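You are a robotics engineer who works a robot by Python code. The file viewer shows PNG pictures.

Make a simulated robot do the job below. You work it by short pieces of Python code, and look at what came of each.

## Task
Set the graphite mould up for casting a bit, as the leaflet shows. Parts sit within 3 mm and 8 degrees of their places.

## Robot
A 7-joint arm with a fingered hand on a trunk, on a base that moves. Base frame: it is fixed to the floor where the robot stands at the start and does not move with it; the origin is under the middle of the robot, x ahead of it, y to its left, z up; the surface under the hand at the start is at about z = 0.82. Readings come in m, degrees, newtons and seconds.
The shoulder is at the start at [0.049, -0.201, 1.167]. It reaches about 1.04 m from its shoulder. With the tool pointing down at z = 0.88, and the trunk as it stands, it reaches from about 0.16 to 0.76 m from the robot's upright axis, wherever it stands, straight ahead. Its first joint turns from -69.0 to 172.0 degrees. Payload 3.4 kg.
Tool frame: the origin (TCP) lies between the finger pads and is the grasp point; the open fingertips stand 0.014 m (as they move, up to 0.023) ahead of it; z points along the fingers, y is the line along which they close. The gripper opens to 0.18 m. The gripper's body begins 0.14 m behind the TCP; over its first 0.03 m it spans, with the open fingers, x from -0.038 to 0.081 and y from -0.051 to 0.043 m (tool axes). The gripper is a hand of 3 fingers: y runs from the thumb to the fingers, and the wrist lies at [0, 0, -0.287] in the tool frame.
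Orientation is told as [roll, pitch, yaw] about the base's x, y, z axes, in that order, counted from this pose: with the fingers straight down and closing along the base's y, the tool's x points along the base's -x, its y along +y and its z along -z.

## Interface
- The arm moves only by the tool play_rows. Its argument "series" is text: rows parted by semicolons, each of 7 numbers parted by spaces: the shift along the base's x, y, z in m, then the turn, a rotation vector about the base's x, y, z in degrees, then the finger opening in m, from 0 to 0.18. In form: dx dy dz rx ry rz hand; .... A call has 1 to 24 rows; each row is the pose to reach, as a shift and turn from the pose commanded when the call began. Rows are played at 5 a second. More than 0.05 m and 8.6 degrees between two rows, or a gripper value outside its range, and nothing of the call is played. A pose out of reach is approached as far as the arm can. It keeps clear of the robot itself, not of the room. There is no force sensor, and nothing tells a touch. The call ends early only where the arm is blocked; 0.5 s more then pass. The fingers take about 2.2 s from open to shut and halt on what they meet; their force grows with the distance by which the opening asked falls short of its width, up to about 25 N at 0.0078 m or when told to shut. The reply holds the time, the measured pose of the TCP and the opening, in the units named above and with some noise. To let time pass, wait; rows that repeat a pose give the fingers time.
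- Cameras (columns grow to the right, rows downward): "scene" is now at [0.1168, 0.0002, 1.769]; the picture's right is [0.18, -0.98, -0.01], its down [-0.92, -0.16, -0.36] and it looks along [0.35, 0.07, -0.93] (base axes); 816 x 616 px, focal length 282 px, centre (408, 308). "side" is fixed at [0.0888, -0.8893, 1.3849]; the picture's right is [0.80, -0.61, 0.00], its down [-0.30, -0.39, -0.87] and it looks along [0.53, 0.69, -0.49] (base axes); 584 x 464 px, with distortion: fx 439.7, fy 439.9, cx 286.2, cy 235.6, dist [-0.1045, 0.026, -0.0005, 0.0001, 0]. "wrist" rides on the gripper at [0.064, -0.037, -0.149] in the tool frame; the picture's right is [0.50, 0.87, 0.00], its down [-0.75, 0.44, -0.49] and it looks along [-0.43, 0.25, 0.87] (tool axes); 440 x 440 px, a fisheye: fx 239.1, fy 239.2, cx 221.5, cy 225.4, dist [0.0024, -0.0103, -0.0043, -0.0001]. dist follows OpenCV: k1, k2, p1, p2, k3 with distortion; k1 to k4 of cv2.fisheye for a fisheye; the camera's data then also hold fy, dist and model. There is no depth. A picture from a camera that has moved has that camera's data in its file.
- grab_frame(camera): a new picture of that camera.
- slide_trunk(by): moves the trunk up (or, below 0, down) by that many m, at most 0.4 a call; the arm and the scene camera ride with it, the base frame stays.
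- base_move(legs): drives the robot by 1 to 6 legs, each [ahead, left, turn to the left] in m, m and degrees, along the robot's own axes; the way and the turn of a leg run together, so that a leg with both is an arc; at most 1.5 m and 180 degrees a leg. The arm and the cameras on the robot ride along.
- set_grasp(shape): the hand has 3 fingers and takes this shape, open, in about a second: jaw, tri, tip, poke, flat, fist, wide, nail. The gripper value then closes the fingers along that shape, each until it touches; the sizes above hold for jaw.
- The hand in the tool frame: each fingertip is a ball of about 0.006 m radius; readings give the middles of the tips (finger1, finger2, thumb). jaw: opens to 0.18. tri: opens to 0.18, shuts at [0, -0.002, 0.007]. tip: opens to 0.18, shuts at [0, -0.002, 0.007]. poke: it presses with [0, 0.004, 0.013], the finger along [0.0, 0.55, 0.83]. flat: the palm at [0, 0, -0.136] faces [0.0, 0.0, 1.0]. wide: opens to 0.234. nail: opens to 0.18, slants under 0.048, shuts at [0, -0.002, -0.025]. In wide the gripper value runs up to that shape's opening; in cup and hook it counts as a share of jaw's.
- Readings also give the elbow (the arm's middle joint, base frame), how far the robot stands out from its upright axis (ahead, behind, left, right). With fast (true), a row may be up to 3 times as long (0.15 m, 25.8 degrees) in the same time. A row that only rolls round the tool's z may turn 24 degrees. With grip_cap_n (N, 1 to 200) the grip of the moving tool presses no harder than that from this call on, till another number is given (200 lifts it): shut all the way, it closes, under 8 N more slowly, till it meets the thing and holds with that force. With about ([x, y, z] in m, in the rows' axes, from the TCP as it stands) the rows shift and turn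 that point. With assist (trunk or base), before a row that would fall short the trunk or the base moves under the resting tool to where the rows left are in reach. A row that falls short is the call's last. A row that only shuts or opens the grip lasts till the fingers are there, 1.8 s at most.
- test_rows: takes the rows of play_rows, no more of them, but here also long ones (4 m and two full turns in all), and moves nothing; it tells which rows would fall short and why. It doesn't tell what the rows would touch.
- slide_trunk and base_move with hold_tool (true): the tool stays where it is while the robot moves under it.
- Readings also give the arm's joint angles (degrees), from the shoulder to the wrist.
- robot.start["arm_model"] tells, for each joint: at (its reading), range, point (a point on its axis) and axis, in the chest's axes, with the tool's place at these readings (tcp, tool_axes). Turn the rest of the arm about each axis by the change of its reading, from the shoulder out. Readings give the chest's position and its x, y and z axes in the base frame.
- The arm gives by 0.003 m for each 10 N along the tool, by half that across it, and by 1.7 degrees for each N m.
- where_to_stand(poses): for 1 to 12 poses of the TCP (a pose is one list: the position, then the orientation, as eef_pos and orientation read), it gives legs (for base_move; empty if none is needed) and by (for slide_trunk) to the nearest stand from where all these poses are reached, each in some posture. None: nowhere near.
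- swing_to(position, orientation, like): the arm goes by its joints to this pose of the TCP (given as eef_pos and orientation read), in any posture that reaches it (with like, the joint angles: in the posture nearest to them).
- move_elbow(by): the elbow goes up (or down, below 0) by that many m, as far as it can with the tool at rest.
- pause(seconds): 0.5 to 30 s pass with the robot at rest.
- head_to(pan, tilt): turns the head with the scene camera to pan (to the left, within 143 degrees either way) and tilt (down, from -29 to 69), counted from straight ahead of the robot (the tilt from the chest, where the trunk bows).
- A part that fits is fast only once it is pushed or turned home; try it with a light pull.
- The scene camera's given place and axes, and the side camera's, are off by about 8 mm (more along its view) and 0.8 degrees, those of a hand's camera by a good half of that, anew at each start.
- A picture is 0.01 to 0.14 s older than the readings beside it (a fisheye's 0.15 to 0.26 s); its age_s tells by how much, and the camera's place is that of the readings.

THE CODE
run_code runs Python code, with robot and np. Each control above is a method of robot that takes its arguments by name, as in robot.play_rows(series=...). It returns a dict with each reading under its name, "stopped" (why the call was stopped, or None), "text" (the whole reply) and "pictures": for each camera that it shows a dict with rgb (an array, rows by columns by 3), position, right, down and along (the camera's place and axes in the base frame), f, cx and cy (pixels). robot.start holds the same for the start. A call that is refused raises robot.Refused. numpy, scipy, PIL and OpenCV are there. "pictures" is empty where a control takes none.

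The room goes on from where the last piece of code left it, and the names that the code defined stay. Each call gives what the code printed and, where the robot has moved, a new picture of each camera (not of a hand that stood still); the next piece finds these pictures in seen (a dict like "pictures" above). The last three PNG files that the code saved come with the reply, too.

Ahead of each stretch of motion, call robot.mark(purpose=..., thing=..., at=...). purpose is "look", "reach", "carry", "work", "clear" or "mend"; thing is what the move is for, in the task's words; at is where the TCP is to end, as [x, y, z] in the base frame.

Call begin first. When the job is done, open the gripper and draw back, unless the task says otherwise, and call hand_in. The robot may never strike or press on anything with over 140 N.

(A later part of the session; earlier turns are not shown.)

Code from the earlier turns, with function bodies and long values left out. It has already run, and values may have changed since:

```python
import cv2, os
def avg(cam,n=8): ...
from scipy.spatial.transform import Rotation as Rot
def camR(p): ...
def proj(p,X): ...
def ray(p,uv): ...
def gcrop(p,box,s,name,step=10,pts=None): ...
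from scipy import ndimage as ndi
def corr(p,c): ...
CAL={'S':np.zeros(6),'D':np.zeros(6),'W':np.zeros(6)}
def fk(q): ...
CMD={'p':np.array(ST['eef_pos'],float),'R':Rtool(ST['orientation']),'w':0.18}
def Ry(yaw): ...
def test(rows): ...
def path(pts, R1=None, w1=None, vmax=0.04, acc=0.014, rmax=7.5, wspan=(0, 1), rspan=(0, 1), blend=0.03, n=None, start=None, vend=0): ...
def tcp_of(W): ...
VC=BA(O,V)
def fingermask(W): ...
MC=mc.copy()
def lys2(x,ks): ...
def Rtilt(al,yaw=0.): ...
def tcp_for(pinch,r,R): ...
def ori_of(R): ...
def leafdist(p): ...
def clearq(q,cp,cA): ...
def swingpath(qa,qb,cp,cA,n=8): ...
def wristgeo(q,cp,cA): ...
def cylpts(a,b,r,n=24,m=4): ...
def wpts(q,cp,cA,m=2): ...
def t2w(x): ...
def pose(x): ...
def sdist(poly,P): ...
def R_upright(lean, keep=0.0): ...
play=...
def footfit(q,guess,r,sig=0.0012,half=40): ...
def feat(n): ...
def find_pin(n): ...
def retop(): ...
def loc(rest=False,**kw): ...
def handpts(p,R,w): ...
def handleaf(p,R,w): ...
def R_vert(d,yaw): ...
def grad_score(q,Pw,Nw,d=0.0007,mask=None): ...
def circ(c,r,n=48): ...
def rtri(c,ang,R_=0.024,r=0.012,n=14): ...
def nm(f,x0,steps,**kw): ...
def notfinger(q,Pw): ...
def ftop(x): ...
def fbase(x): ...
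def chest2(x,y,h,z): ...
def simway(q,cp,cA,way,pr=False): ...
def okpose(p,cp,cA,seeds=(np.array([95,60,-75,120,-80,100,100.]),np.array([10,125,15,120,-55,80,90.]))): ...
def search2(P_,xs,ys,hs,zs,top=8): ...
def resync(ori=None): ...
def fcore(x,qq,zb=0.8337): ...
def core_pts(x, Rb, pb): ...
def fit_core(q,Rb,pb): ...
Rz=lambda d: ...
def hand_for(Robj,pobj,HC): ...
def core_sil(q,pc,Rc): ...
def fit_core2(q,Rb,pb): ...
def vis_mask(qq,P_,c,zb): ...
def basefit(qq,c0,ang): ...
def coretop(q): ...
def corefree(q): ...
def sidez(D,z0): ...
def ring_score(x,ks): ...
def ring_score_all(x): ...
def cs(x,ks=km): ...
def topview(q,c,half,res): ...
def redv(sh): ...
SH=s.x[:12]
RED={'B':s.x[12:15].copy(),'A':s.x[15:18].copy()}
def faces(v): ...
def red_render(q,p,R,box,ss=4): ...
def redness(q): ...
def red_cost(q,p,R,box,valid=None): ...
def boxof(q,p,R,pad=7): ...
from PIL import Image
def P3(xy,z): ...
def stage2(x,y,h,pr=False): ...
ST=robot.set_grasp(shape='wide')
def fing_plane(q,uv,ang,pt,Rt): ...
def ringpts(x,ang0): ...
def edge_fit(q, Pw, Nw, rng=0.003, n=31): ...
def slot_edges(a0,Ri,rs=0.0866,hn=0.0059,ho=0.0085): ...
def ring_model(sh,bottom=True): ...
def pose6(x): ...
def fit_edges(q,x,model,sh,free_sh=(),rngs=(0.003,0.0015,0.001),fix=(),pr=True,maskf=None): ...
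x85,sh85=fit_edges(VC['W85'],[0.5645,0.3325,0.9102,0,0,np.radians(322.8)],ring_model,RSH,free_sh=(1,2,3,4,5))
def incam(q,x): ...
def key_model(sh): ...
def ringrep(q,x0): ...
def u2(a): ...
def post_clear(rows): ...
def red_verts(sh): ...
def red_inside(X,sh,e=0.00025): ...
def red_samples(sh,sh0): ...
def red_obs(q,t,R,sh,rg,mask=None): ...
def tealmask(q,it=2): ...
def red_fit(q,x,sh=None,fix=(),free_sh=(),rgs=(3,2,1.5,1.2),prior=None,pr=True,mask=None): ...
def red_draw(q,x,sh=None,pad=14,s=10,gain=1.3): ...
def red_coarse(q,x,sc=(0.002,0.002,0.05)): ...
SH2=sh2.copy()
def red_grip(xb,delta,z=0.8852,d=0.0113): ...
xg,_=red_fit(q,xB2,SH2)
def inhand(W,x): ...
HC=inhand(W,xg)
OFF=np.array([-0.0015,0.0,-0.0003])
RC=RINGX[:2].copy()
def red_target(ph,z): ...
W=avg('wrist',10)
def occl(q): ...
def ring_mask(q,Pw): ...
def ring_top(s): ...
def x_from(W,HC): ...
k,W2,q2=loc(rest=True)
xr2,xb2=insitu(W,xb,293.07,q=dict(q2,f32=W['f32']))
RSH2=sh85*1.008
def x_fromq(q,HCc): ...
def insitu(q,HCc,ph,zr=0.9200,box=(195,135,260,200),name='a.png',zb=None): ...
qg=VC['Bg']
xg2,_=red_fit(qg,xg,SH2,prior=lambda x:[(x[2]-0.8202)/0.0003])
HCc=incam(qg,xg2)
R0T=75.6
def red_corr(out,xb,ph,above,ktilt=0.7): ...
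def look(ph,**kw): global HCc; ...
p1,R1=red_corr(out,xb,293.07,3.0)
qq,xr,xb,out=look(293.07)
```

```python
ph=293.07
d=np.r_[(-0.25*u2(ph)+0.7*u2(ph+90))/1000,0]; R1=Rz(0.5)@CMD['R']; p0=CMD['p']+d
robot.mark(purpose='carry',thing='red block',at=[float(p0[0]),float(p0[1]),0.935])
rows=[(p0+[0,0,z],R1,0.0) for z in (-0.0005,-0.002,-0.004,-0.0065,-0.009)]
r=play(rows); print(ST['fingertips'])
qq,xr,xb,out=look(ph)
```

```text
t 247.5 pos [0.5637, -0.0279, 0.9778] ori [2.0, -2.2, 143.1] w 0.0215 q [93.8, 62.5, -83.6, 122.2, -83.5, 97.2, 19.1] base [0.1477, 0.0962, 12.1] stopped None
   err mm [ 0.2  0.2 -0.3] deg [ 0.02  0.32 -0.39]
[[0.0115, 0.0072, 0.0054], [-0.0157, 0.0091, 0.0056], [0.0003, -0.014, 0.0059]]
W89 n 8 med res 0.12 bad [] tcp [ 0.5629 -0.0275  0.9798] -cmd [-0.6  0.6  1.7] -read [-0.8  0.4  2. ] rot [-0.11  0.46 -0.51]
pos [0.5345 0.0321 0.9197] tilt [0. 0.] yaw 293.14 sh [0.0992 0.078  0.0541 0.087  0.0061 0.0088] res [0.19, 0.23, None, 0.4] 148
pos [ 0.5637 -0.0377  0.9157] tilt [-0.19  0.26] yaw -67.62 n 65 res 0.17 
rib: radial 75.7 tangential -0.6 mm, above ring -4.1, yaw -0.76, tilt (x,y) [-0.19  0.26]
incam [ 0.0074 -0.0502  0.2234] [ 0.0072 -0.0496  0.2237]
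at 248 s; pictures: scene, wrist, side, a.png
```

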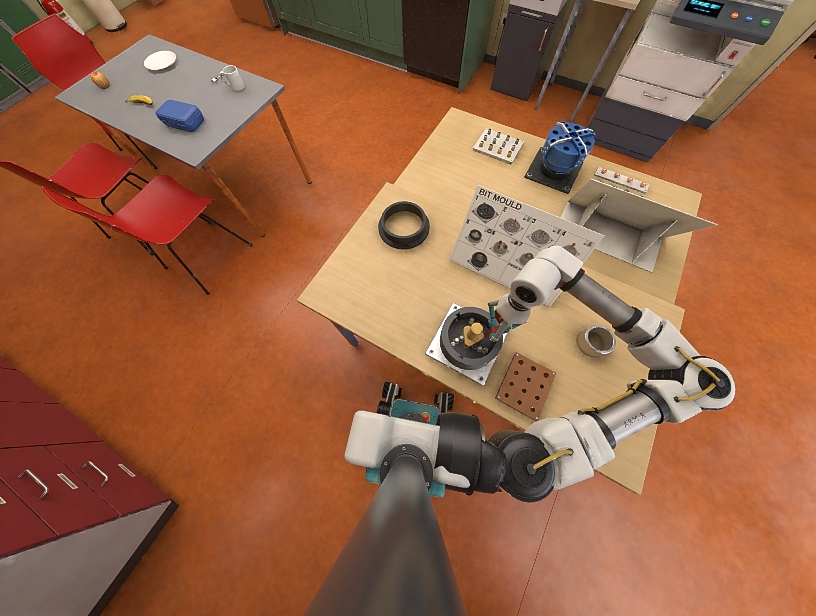

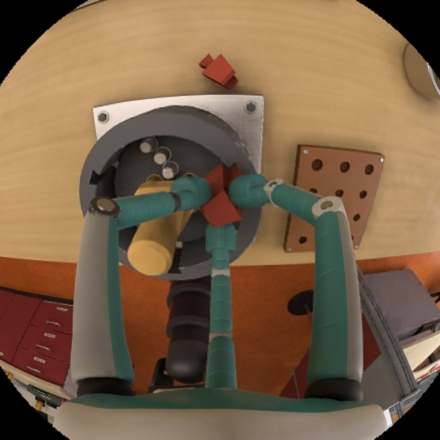

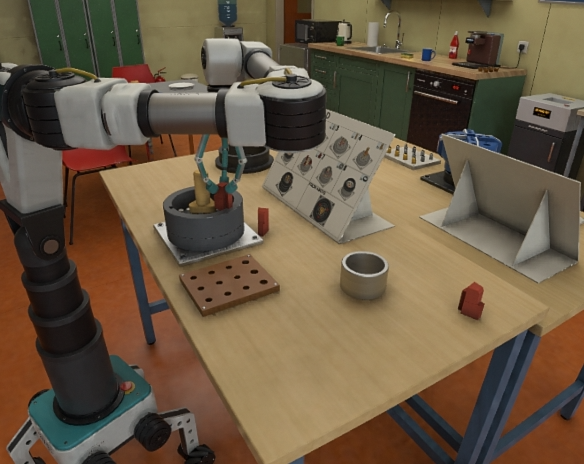

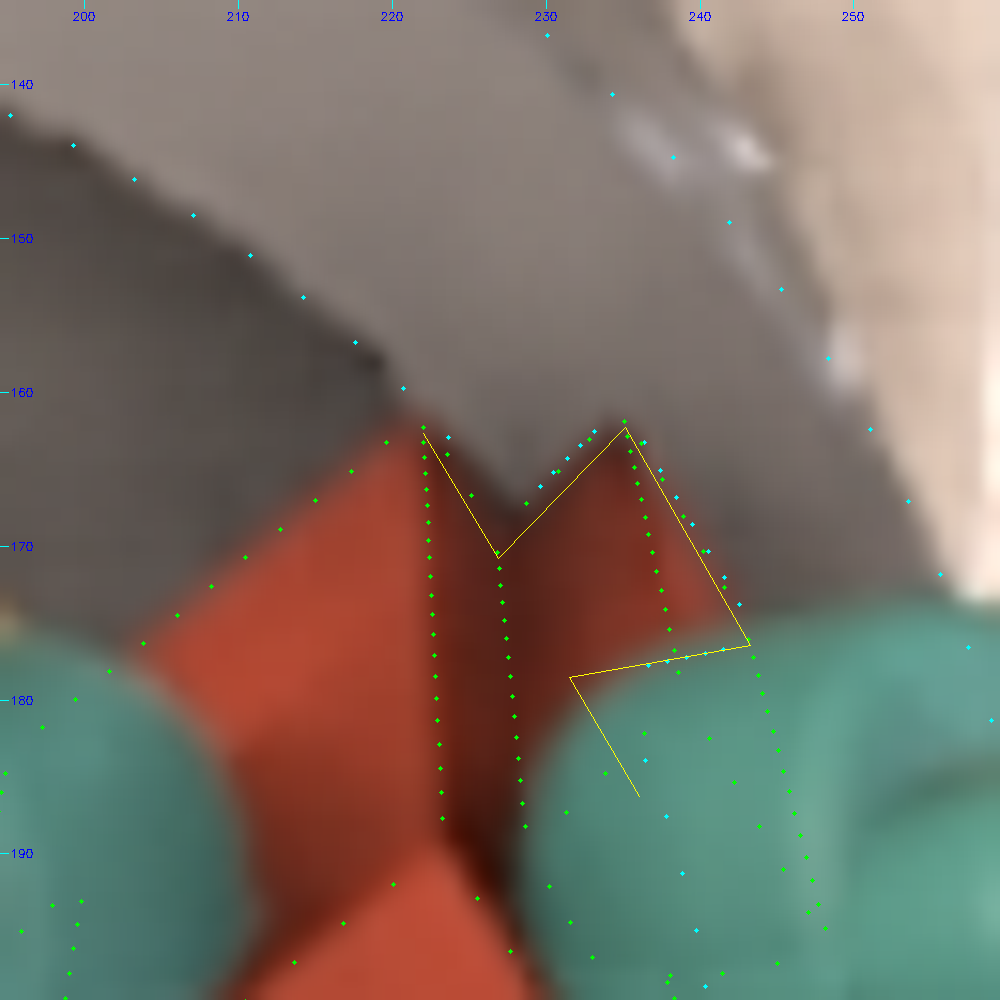

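```python
p0=CMD['p']+np.r_[0.0003*u2(ph+90),0]
robot.mark(purpose='carry',thing='red block',at=[float(p0[0]),float(p0[1]),0.935])
r=play(path([P3(p0,0.935)],vmax=0.008,acc=0.003)); print(ST['fingertips'])
qq,xr,xb,out=look(ph)
gcrop(np.clip(qq['f32']*1.6,0,255).astype('uint8'),(110,110,300,270),6,'b.png',step=20)
```

```text
t 249.5 pos [0.5633, -0.0282, 0.9357] ori [2.0, -2.2, 143.1] w 0.0222 q [89.5, 62.8, -85.4, 122.6, -88.1, 93.6, 18.8] base [0.1478, 0.0962, 12.1] stopped None
   err mm [-0.5 -0.2  0.7] deg [ 0.02  0.32 -0.39]
[[0.0115, 0.0072, 0.0054], [-0.0157, 0.0091, 0.0056], [0.0003, -0.014, 0.0059]]
W90 n 8 med res 0.09 bad [] tcp [ 0.5627 -0.0271  0.9387] -cmd [-1.1  0.9  3.7] -read [-0.6  1.1  3. ] rot [-0.21  0.39 -0.5 ]
pos [0.5346 0.0321 0.9193] tilt [0. 0.] yaw 293.92 sh [0.0992 0.078  0.0541 0.087  0.0061 0.0088] res [0.13, 0.33, None, 0.1] 149
pos [ 0.5637 -0.0373  0.8745] tilt [-0.4   0.51] yaw -66.49 n 40 res 0.12 
rib: radial 75.2 tangential -1.6 mm, above ring -44.7, yaw -0.41, tilt (x,y) [-0.4   0.51]
incam [ 0.0074 -0.0502  0.2234] [ 0.0071 -0.0497  0.2237]
at 249 s; pictures: scene, wrist, side, a.png, b.png
```

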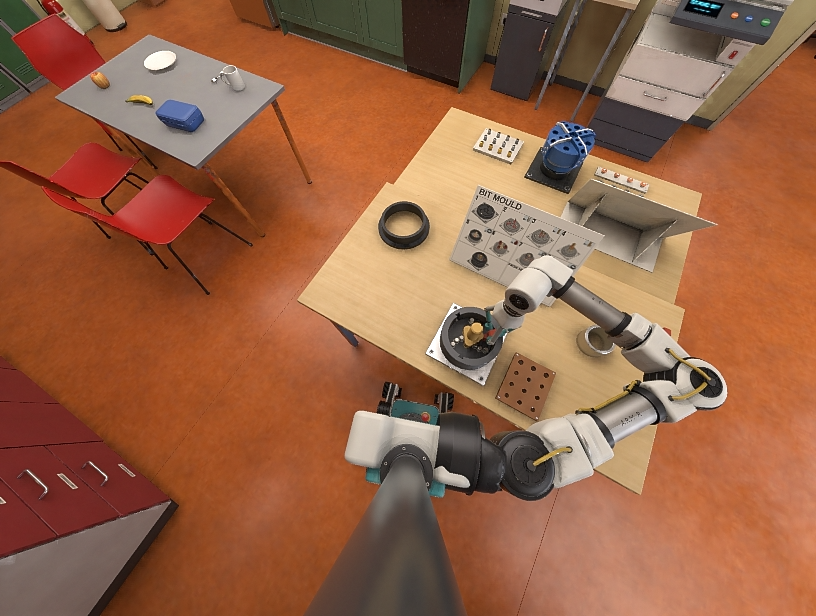

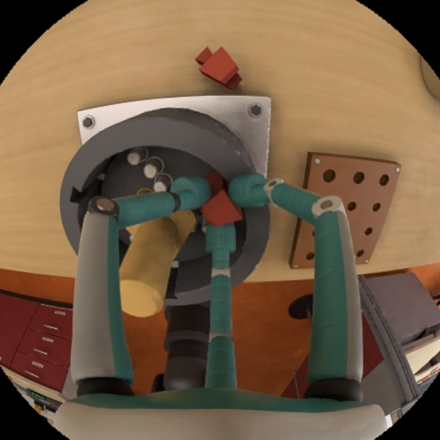

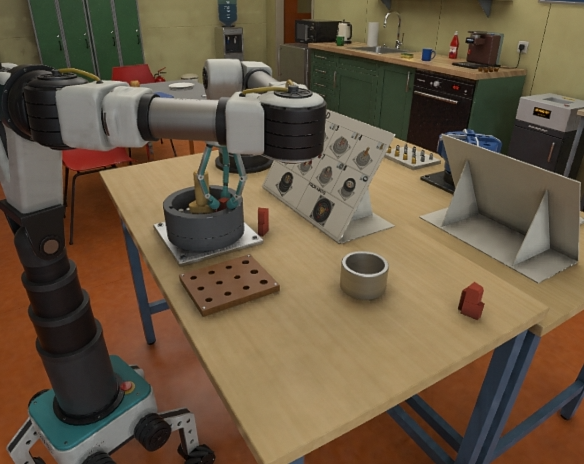

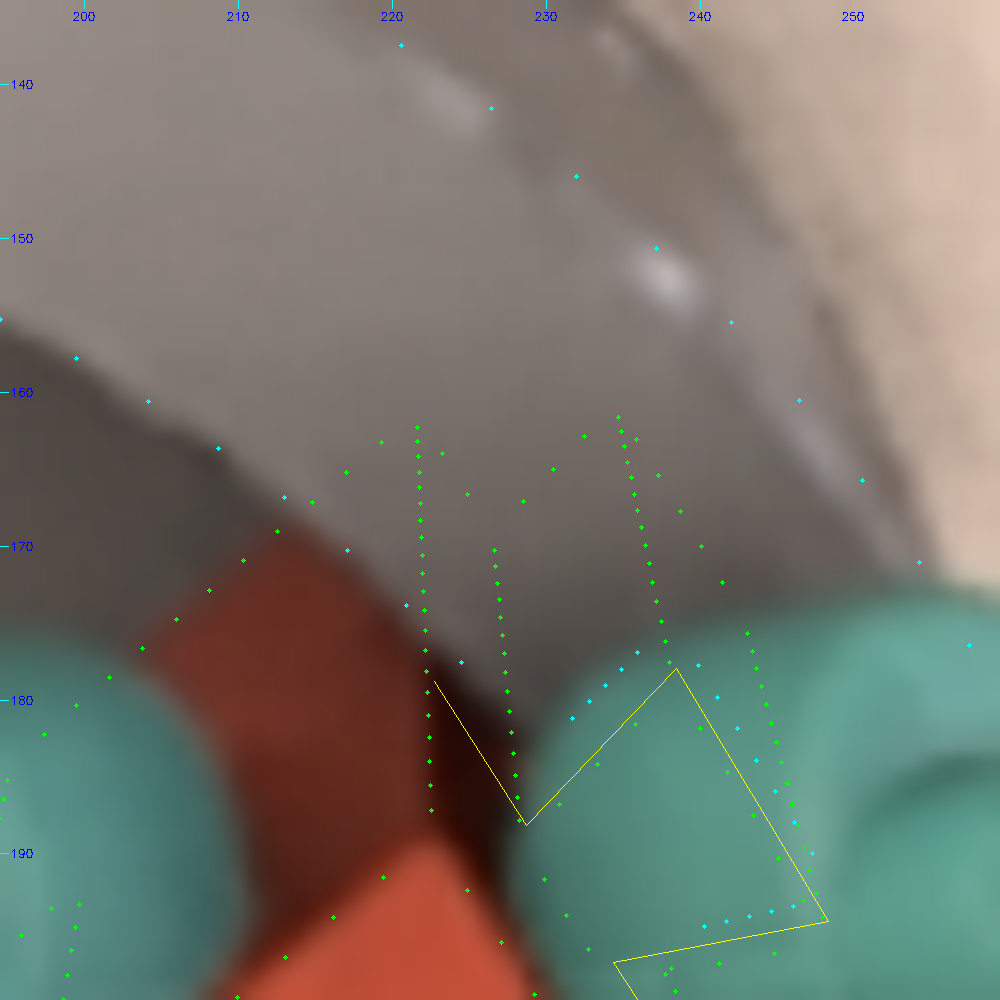

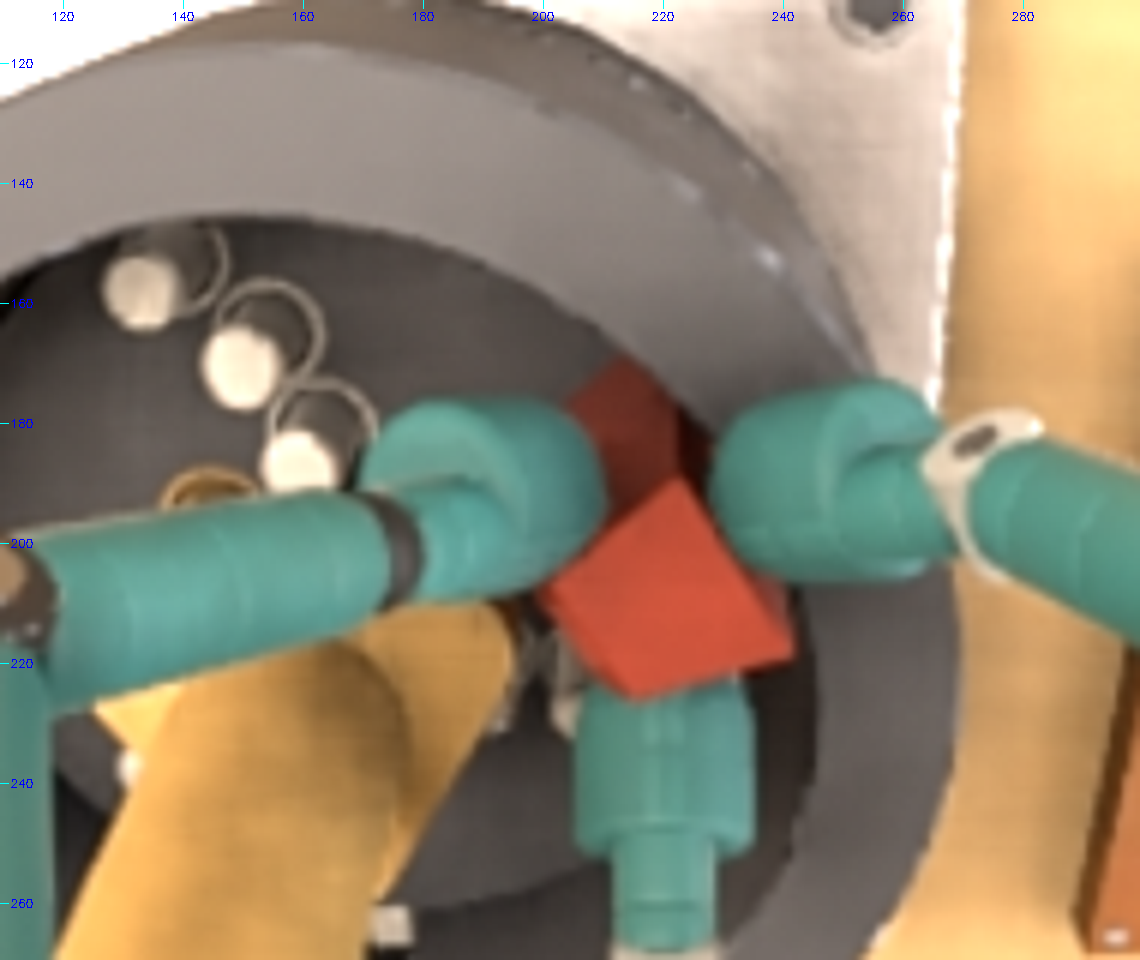

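```python
def fing_plane2(q,uv,ang,off=0):
    pt,Rt=q['tcp']; d=ray(q,np.atleast_2d(uv))@Rt; o=(q['position']-pt)@Rt; a=np.radians(ang); n=np.array([-np.sin(a),np.cos(a),0]); n=n*np.sign(o@n)
    X=o+d*((off-(o@n))/(d@n))[:,None]; return np.c_[X@[np.cos(a),np.sin(a),0],X[:,2]]
Wn=avg('wrist',3); qn_=corr(Wn,CAL['W']); pt,Rt=tcp_of(Wn)[:2]
def side_view(f32,ang,off):
    a=np.radians(ang); e=np.array([np.cos(a),np.sin(a),0]); n=np.array([-np.sin(a),np.cos(a),0]); o=(qn_['position']-pt)@Rt; n=n*np.sign(o@n)
    r_=np.arange(0,0.11,0.0002); z_=np.arange(-0.10,0.02,0.0002); X=r_[None,:,None]*e+z_[:,None,None]*np.array([0,0,1.])+n*off
    uv=proj(qn_,pt+X.reshape(-1,3)@Rt.T).astype(np.float32); im=np.clip(cv2.remap(f32,uv[:,0].reshape(len(z_),-1),uv[:,1].reshape(len(z_),-1),cv2.INTER_CUBIC)*1.3,0,255).astype('uint8').copy()
    for v in np.arange(0,0.11,0.01): cv2.line(im,(int(v/0.0002),0),(int(v/0.0002),600),(255,255,0),1); cv2.putText(im,'%d'%round(v*1000),(int(v/0.0002)+2,12),0,.4,(0,0,255),1)
    for v in np.arange(-0.1,0.02,0.01): y=int(round((v+0.1)/0.0002)); cv2.line(im,(0,y),(550,y),(255,255,0),1); cv2.putText(im,'%d'%round(v*1000),(2,y-2),0,.4,(0,0,255),1)
    return im
Image.fromarray(np.hstack([side_view(VC['Bh']['f32'],30,0.0),side_view(VC['Bh']['f32'],30,0.006),side_view(VC['Bg']['f32'],30,0.006)])).save('a.png')
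Dn=avg('side',10); gcrop(np.clip(Dn['f32']*1.5,0,255).astype('uint8'),(150,130,290,250),8,'b.png',step=20)
xA,_=red_fit(qn_,np.r_[RED['A'][:2],0.8197,0,0,RED['A'][2]],SH2,fix=(2,3,4))
xA,_=red_fit(qq,np.r_[RED['A'][:2],0.8197,0,0,RED['A'][2]],SH2,fix=(2,3,4))
Image.fromarray(red_draw(qq,xA,SH2)).save('c.png')
```

```text
pos [ 0.6734 -0.035   0.8197] tilt [0. 0.] yaw 39.86 n 81 res 0.13 
pos [ 0.6718 -0.0339  0.8197] tilt [0. 0.] yaw 39.81 n 72 res 0.13
at 249 s; pictures: a.png, b.png, c.png
```

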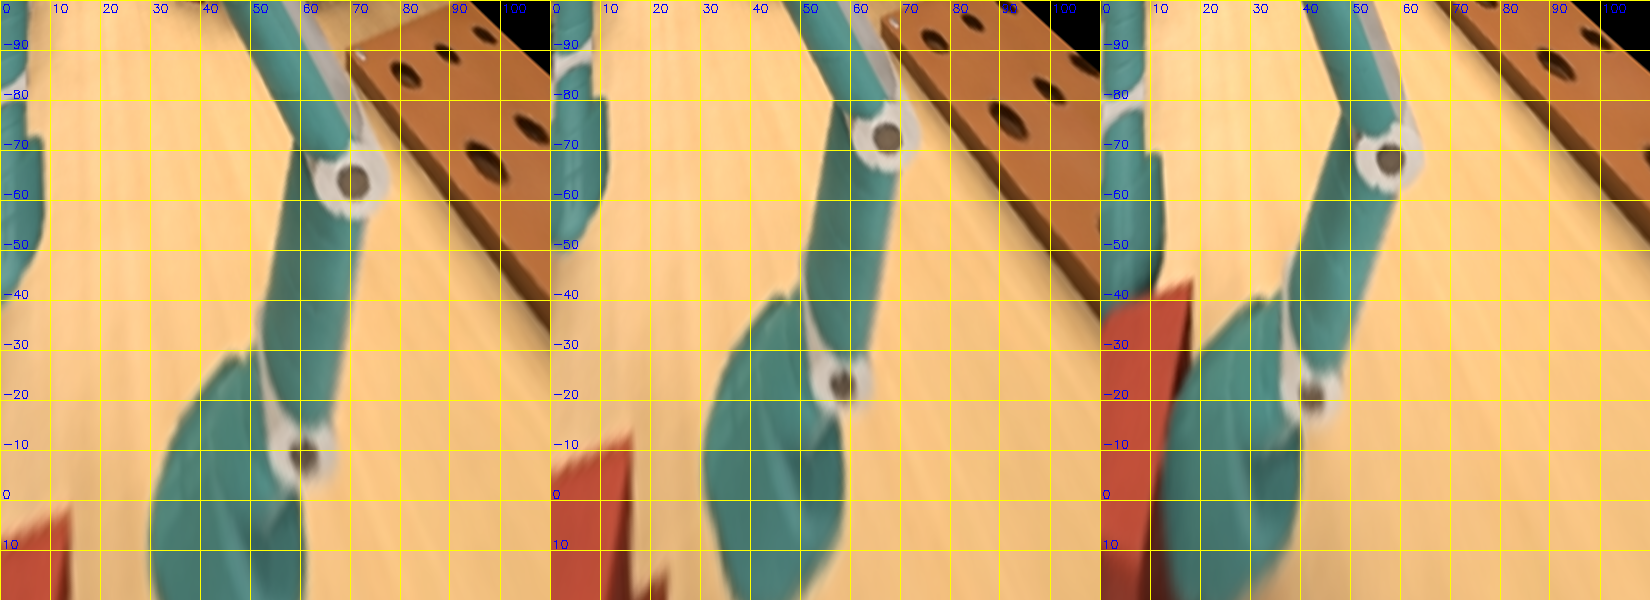

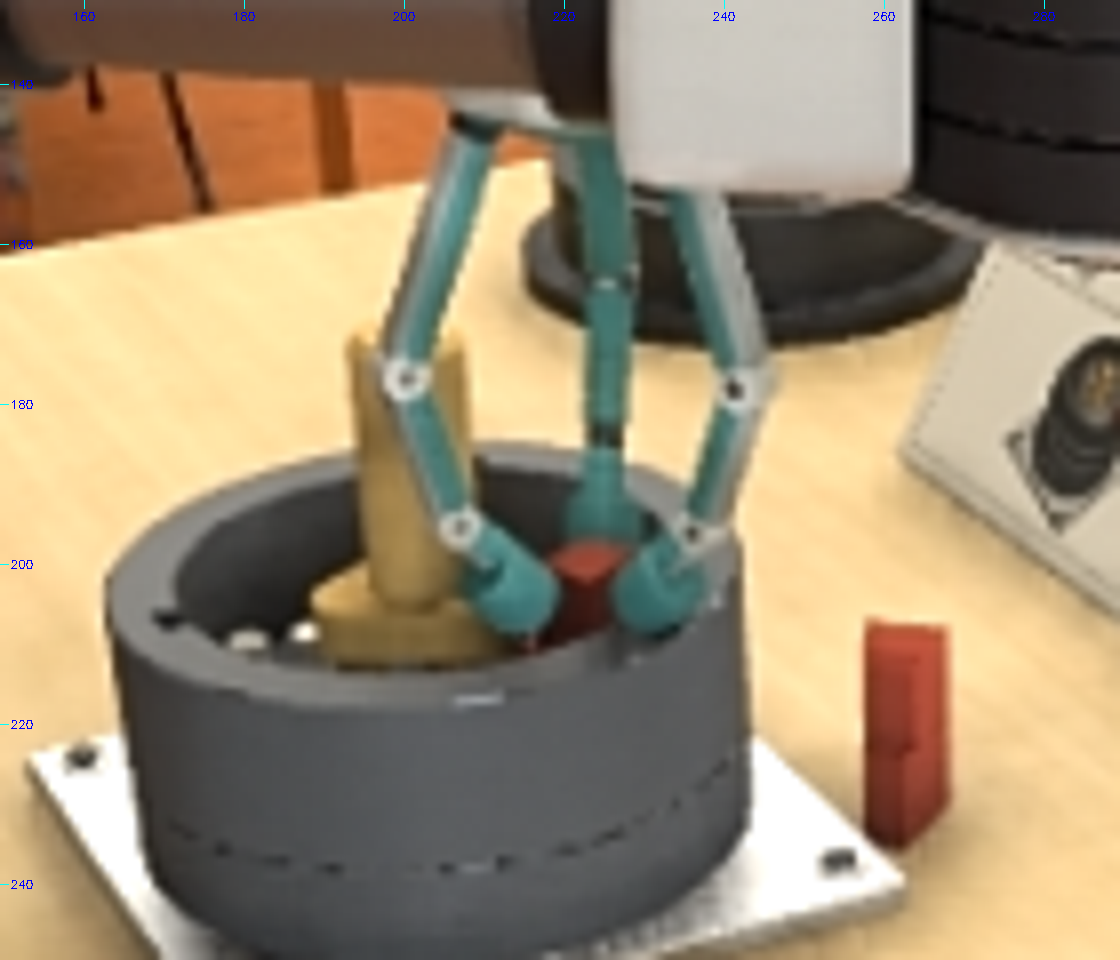

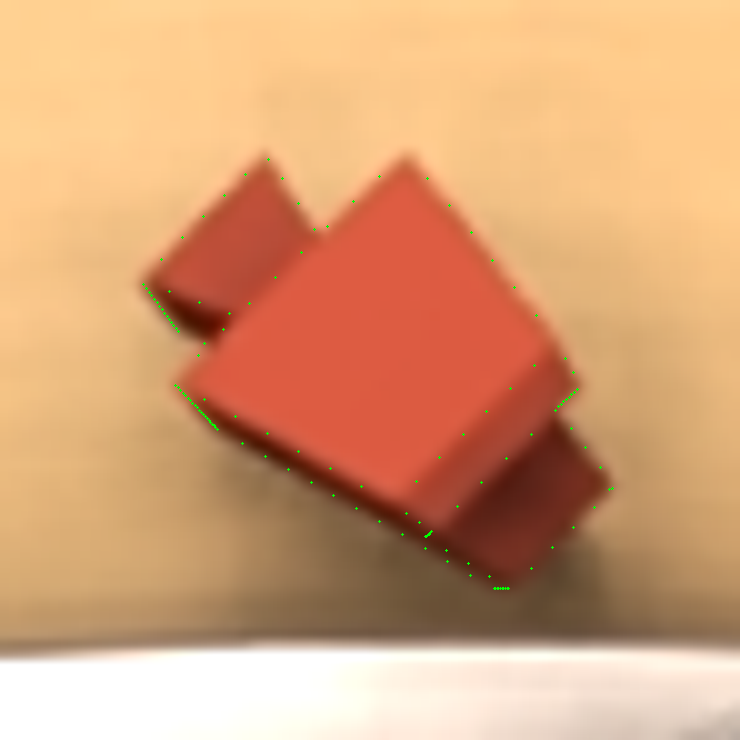

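```python
def fnodes(w):
    u=(w-0.022)/0.039; A=np.array([[36,-140],[58,-68],[42,-20],[26,-3],[17.3,7]])*1e-3; B=np.array([[36,-140],[67,-72],[58,-23],[44.5,-3],[36.8,7]])*1e-3
    N=A+(B-A)*min(u,2.0)
    return N
def handpts2(p,R,w):
    N=fnodes(w); o=[]
    for a in np.radians([30,150,270]):
        d=np.array([np.cos(a),np.sin(a),0]); ch=[d*n[0]+[0,0,n[1]] for n in N]
        for A,B,r0,r1 in ((0,1,.009,.008),(1,2,.0075,.007),(2,3,.007,.0115),(3,4,.0115,.0063)): o+=[np.r_[ch[A]+(ch[B]-ch[A])*t,r0+(r1-r0)*t] for t in np.linspace(0,1,12)]
    o+=[[0,0,z,.051] for z in (-.165,-.19)]+[[0,0,z,.04] for z in (-.22,-.26,-.29)]+[[.072,-.042,-.158,.024]]
    o=np.array(o); return p+o[:,:3]@R.T,o[:,3]
def ring_clear(p,R,w):
    P,r=handpts2(p,R,w); rr=np.linalg.norm(P[:,:2]-RC,axis=1); dr=np.maximum(np.maximum(rr-0.0992,0.078-rr),0); return (np.hypot(dr,np.maximum(P[:,2]-0.920,0))-r)
def post_clear2(p,R,w):
    P,r=handpts2(p,R,w); return (np.hypot(np.maximum(np.linalg.norm(P[:,:2]-MC[:2],axis=1)-0.018,0),np.maximum(P[:,2]-0.996,0))-r).min()
def tilt_grip(xb,delta,al,lb,dmin=0.005,dyaw=0):
    # hand leaning by al toward block bearing lb; returns TCP, R, width, ball places in the block frame
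    ph=np.degrees(xb[5]); ax=np.r_[u2(ph+lb+90),0]; R=Rot.from_rotvec(ax*np.radians(al)).as_matrix()@Ry(ph+delta+dyaw); Rb=Rz(ph)
    D=np.array([[np.cos(a),np.sin(a),0] for a in np.radians([30,150,270])])@R.T@Rb; D=D[np.argsort((np.degrees(np.arctan2(D[:,1],D[:,0]))+60)%360)]
    c=np.cos(np.arctan(0.194)); Nn=np.array([[1,0,0],[-0.194*c,c,0],[-0.194*c,-c,0]]); off=np.array([0,0.0136*c,0.0136*c])+0.0058
    cx,cy,r=np.linalg.solve(np.c_[Nn[:,:2],(Nn*D).sum(1)],off); Bl=np.array([cx,cy,0])+D*r; cz=0.0652-dmin-Bl[:,2].max(); Bl[:,2]+=cz
    return xb[:3]+Rb@[cx,cy,cz]-R@[0,0,0.0065],R,2*(r-0.0063),Bl
for al,lb in ((0,0),(15,-80),(15,-90),(18,-90),(20,-90),(20,-100),(22,-100),(25,-100),(25,-110)):
  for dy in (0,8):
    p,R,w,Bl=tilt_grip(xA,90,al,lb,dyaw=dy)
    HC_=(R.T@(xA[:3]-p),R.T@Rz(np.degrees(xA[5]))); pt_,Rt_=np.r_[RC+0.0756*u2(53),0.87],Rz(53); ph_,Rh_=hand_for(Rt_,pt_,HC_)
    print(al,lb,dy,'w',round(w,4),'depth',((0.0652-Bl[:,2])*1000).round(1),'x',(Bl[1:,0]*1000).round(1),'y0',round(Bl[0,1]*1000,1),'ring closed/open',round(ring_clear(p,R,w).min()*1000,1),round(ring_clear(p,R,w+0.009).min()*1000,1),'| place: ring',round(ring_clear(ph_,Rh_,w+0.009).min()*1000,1),'post',round(post_clear2(ph_,Rh_,w+0.009)*1000,1))
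```

```text
0 0 0 w 0.0231 depth [5. 5. 5.] x [-20.9 -20.9] y0 0.0 ring closed/open -4.2 -6.8 | place: ring 3.4 post 25.5
0 0 8 w 0.0234 depth [5. 5. 5.] x [-23.1 -18.8] y0 3.3 ring closed/open -2.9 -5.8 | place: ring 3.4 post 21.6
15 -80 0 w 0.024 depth [10.3  5.  13.1] x [-21.5 -21.7] y0 0.2 ring closed/open 7.3 4.4 | place: ring -2.1 post 24.1
15 -80 8 w 0.0244 depth [ 9.4  5.  13.3] x [-23.8 -19.5] y0 3.5 ring closed/open 8.5 5.7 | place: ring -1.0 post 16.8
15 -90 0 w 0.024 depth [ 9.1  5.  13.2] x [-21.6 -21.6] y0 0.0 ring closed/open 6.9 4.1 | place: ring -0.7 post 21.5
15 -90 8 w 0.0244 depth [ 8.1  5.  13.2] x [-23.9 -19.4] y0 3.3 ring closed/open 8.2 5.5 | place: ring 0.5 post 14.3
18 -90 0 w 0.0244 depth [10.   5.  14.9] x [-22. -22.] y0 0.0 ring closed/open 9.1 5.9 | place: ring -1.5 post 19.0
18 -90 8 w 0.0248 depth [ 8.7  5.  14.9] x [-24.2 -19.7] y0 3.3 ring closed/open 10.2 7.2 | place: ring -0.1 post 11.7
20 -90 0 w 0.0248 depth [10.5  5.  16.1] x [-22.2 -22.2] y0 0.0 ring closed/open 10.2 7.1 | place: ring -2.1 post 17.4
20 -90 8 w 0.0251 depth [ 9.2  5.  16.1] x [-24.5 -19.9] y0 3.3 ring closed/open 11.3 8.4 | place: ring -0.5 post 10.0
20 -100 0 w 0.0247 depth [ 8.8  5.  15.9] x [-22.3 -22. ] y0 -0.3 ring closed/open 9.5 6.3 | place: ring -0.1 post 14.3
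20 -100 8 w 0.0251 depth [ 7.3  5.  15.6] x [-24.5 -19.6] y0 2.9 ring closed/open 10.6 7.7 | place: ring 1.6 post 7.1
22 -100 0 w 0.0251 depth [ 9.2  5.  17. ] x [-22.6 -22.2] y0 -0.4 ring closed/open 10.5 7.4 | place: ring -0.5 post 12.3
22 -100 8 w 0.0254 depth [ 7.6  5.  16.7] x [-24.8 -19.8] y0 2.9 ring closed/open 11.6 8.8 | place: ring 1.4 post 5.0
25 -100 0 w 0.0257 depth [ 9.8  5.  18.8] x [-23.1 -22.6] y0 -0.5 ring closed/open 12.1 9.1 | place: ring -1.0 post 9.2
25 -100 8 w 0.026 depth [ 7.9  5.  18.4] x [-25.3 -20.2] y0 2.7 ring closed/open 13.2 10.5 | place: ring 1.1 post 1.9
25 -110 0 w 0.0255 depth [ 7.4  5.  18.1] x [-23. -22.] y0 -1.0 ring closed/open 10.8 7.8 | place: ring 1.7 post 6.0
25 -110 8 w 0.0258 depth [ 5.5  5.  17.4] x [-25.1 -19.5] y0 2.3 ring closed/open 12.0 9.2 | place: ring 3.8 post -0.8
at 249 s; pictures: none, as the robot has not moved
```

```python
gA,RA,wA,BlA=tilt_grip(xA,90,15,-90,dmin=0.0053); gA=gA-OFF*[1,1,0]; hv=gA+[0.003,-0.002,0.03]
p0=CMD['p'].copy(); R0=CMD['R'].copy()
rel_rows=[(p0+[0,0,0.0005],R0,0.033)]
rows=path([P3(p0,0.985),P3(hv,0.985),hv],RA,0.04,blend=0.035,vmax=0.025,acc=0.009,rspan=(0.25,0.85),wspan=(0.3,0.7),start=rel_rows[-1])
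print(len(rows),[round(ring_clear(*r_).min()*1000) for r_ in rows],round(min(post_clear2(*r_) for r_ in rows),4),min(handleaf(*r_) for r_ in rows))
print([round(ring_clear(gA+(hv-gA)*u,RA,0.034+0.006*u).min()*1000,1) for u in np.linspace(1,0,8)])
test(rel_rows+rows)
robot.mark(purpose='clear',thing='red block',at=[float(p0[0]),float(p0[1]),0.97])
r=play(rel_rows); print(ST['fingertips'])
robot.mark(purpose='reach',thing='red block',at=[float(v) for v in gA])
r=play(rows); print(ST['fingertips'])
W=avg('wrist',8); q=VC['Ah']=corr(W,CAL['W'])
xA2,_=red_fit(q,xA,SH2,fix=(2,3,4))
Image.fromarray(red_draw(q,xA2,SH2,pad=40,s=8)).save('a.png')
Dn=avg('side',10); gcrop(np.clip(Dn['f32']*1.5,0,255).astype('uint8'),(150,130,310,250),7,'b.png',step=20)
```

```text
12 [6, 19, 40, 50, 51, 55, 53, 40, 25, 15, 12, 11] 0.0271 0.11177195151880795
[np.float64(11.3), np.float64(10.2), np.float64(9.1), np.float64(7.9), np.float64(6.7), np.float64(5.5), np.float64(5.2), np.float64(4.9)]
every row is in reach
fingertips at the last pose, as now bent (base frame): [[0.669, -0.057, 0.903], [0.65, -0.039, 0.91], [0.677, -0.035, 0.906]]
t 250.7 pos [0.5631, -0.0286, 0.9344] ori [1.9, -1.9, 143.1] w 0.0309 q [89.5, 62.8, -85.4, 122.6, -88.2, 93.5, 18.7] base [0.1477, 0.0962, 12.1] stopped None
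   err mm [-0.7 -0.6 -1.1] deg [-0.08  0.02 -0.39]
[[0.0156, 0.0098, 0.0061], [-0.0184, 0.0106, 0.0075], [0.0002, -0.0202, 0.0084]]
t 253.5 pos [0.6682, -0.0461, 0.9123] ori [0.2, -15.1, 129.8] w 0.0393 q [83.8, 64.0, -84.0, 98.0, -79.6, 87.0, 5.6] base [0.1478, 0.0962, 12.1] stopped None
   err mm [ 0.4 -0.9  0.5] deg [-0.05  0.21  0.04]
[[0.0229, 0.0131, 0.0069], [-0.0223, 0.0131, 0.0068], [0.0003, -0.0253, 0.0072]]
pos [ 0.674  -0.0362  0.8197] tilt [0. 0.] yaw 39.9 n 67 res 0.14
at 254 s; pictures: scene, wrist, side, a.png, b.png
```

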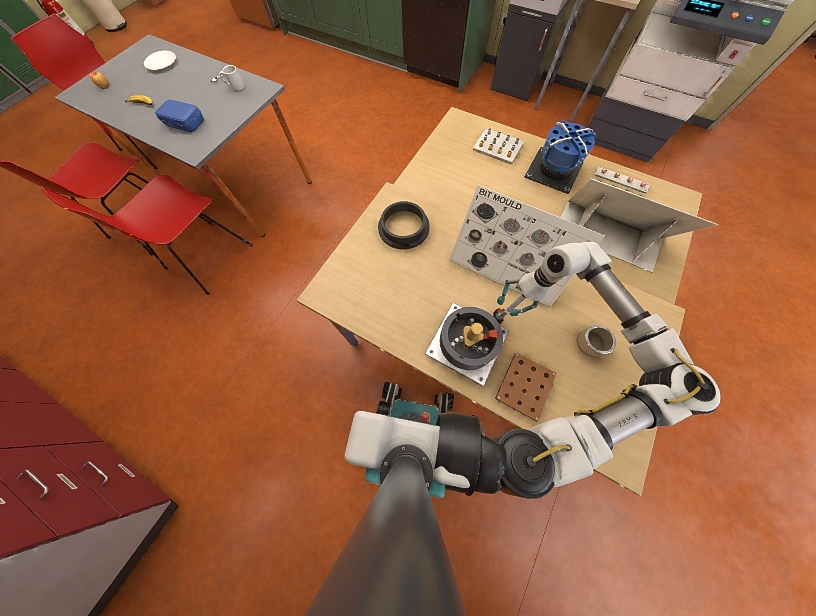

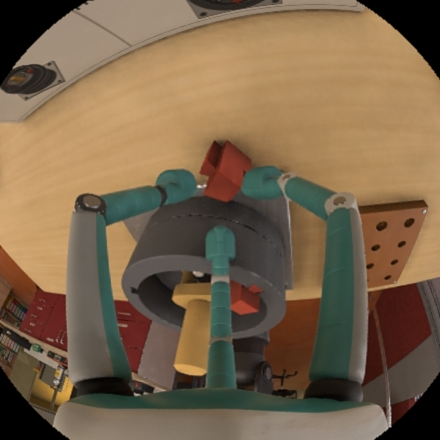

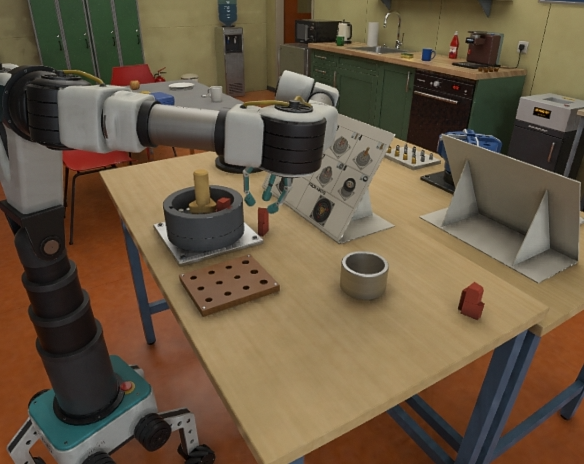

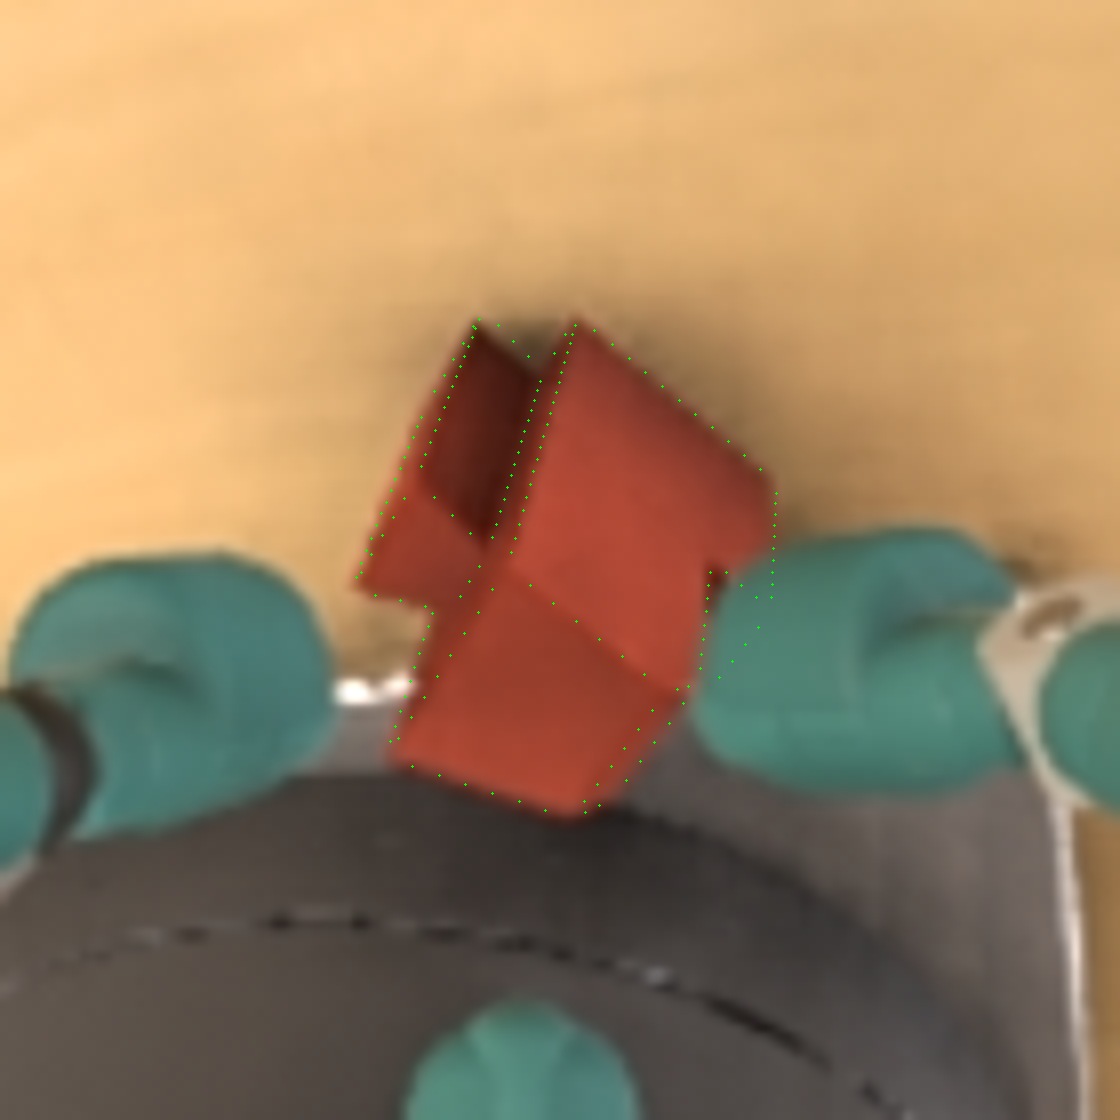

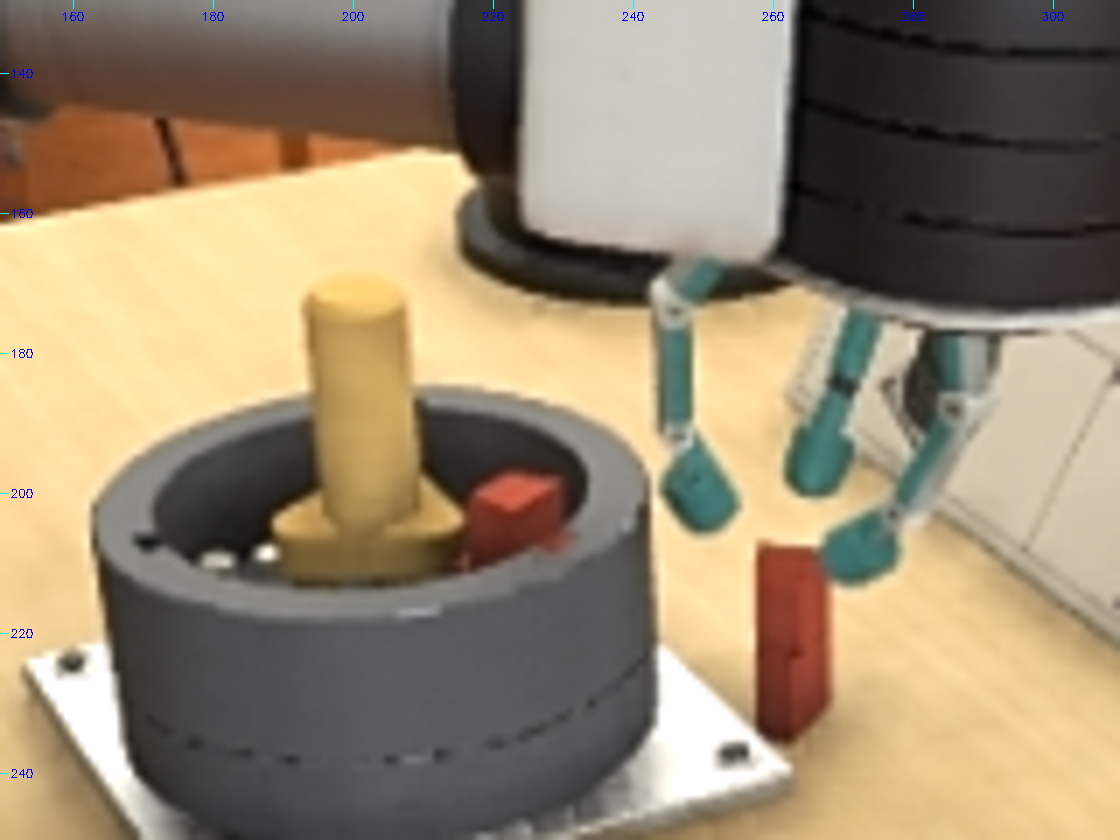

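```python
x3,_=red_fit(q,xA2,SH2,fix=(3,4))
x4,_=red_fit(q,xA2,SH2)
print(tcp_of(W)[0],ST['eef_pos'],CMD['p'])
k,W2,q2=loc(rest=False)
x5,_=red_fit(dict(q2,f32=W['f32']),xA,SH2,fix=(2,3,4))
xr_,_=fit_edges(dict(q),[RC[0],RC[1],0.92,0,0,np.radians(293.07)],ring_top,RSH2,fix=(3,4,5),maskf=ring_mask,rngs=(0.004,0.002,0.0015))
```

```text
pos [ 0.6739 -0.0361  0.8194] tilt [0. 0.] yaw 39.95 n 68 res 0.14 
pos [ 0.6741 -0.0359  0.8196] tilt [ 0.25 -0.27] yaw 40.23 n 72 res 0.14 
[ 0.6683 -0.0459  0.913 ] [0.6682, -0.0461, 0.9123] [ 0.6678 -0.0452  0.9118]
W91 n 4 med res 0.1 bad [] tcp [ 0.6679 -0.0452  0.9148] -cmd [0.2 0.1 3. ] -read [-0.3  0.9  2.5] rot [-0.06  0.33 -0.33]
pos [ 0.6727 -0.0349  0.8197] tilt [0. 0.] yaw 39.97 n 67 res 0.2 
pos [0.5358 0.0307 0.918 ] tilt [0. 0.] yaw 293.07 sh [0.0992 0.078  0.0541 0.087  0.0061 0.0088] res [0.25, 0.27, None, 0.39] 124
at 254 s; pictures: none, as the robot has not moved
```

```python
xA=np.array([0.6725,-0.0347,0.8197,0,0,np.radians(39.9)])
gA,RA,wA,BlA=tilt_grip(xA,90,15,-90,dmin=0.0055); print(gA,ring_clear(gA,RA,0.035).min())
robot.mark(purpose='reach',thing='red block',at=[float(v) for v in gA])
rows=path([gA+[0.0003,-0.0003,0.016],gA],RA,0.035,blend=0.006,vmax=0.012,acc=0.007)+[(gA,RA,0.0)]
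r=play(rows,grip_cap_n=14); print(ST['fingertips'])
W=avg('wrist',8); q=VC['Ag']=corr(W,CAL['W'])
xg,_=red_fit(q,xA,SH2,prior=lambda x:[(x[2]-0.8200)/0.0004])
Image.fromarray(red_draw(q,xg,SH2,pad=25,s=9)).save('a.png')
Dn=avg('side',10); gcrop(np.clip(Dn['f32']*1.5,0,255).astype('uint8'),(150,130,310,250),7,'b.png',step=20)
```

```text
[ 0.664  -0.044   0.8816] 0.004444588117411125
t 256.1 pos [0.6628, -0.0441, 0.8826] ori [0.0, -15.0, 129.8] w 0.0266 q [82.1, 64.0, -86.5, 98.3, -81.0, 83.0, 5.0] base [0.1477, 0.0962, 12.1] stopped None
   err mm [-1.2 -0.1  1. ] deg [-0.   0.  -0.1]
[[0.0143, 0.0095, 0.0072], [-0.0137, 0.0077, 0.0069], [-0.0001, -0.0195, 0.0078]]
pos [ 0.6722 -0.037   0.8201] tilt [0.03 0.05] yaw 39.23 n 82 res 0.17
at 256 s; pictures: scene, wrist, side, a.png, b.png
```

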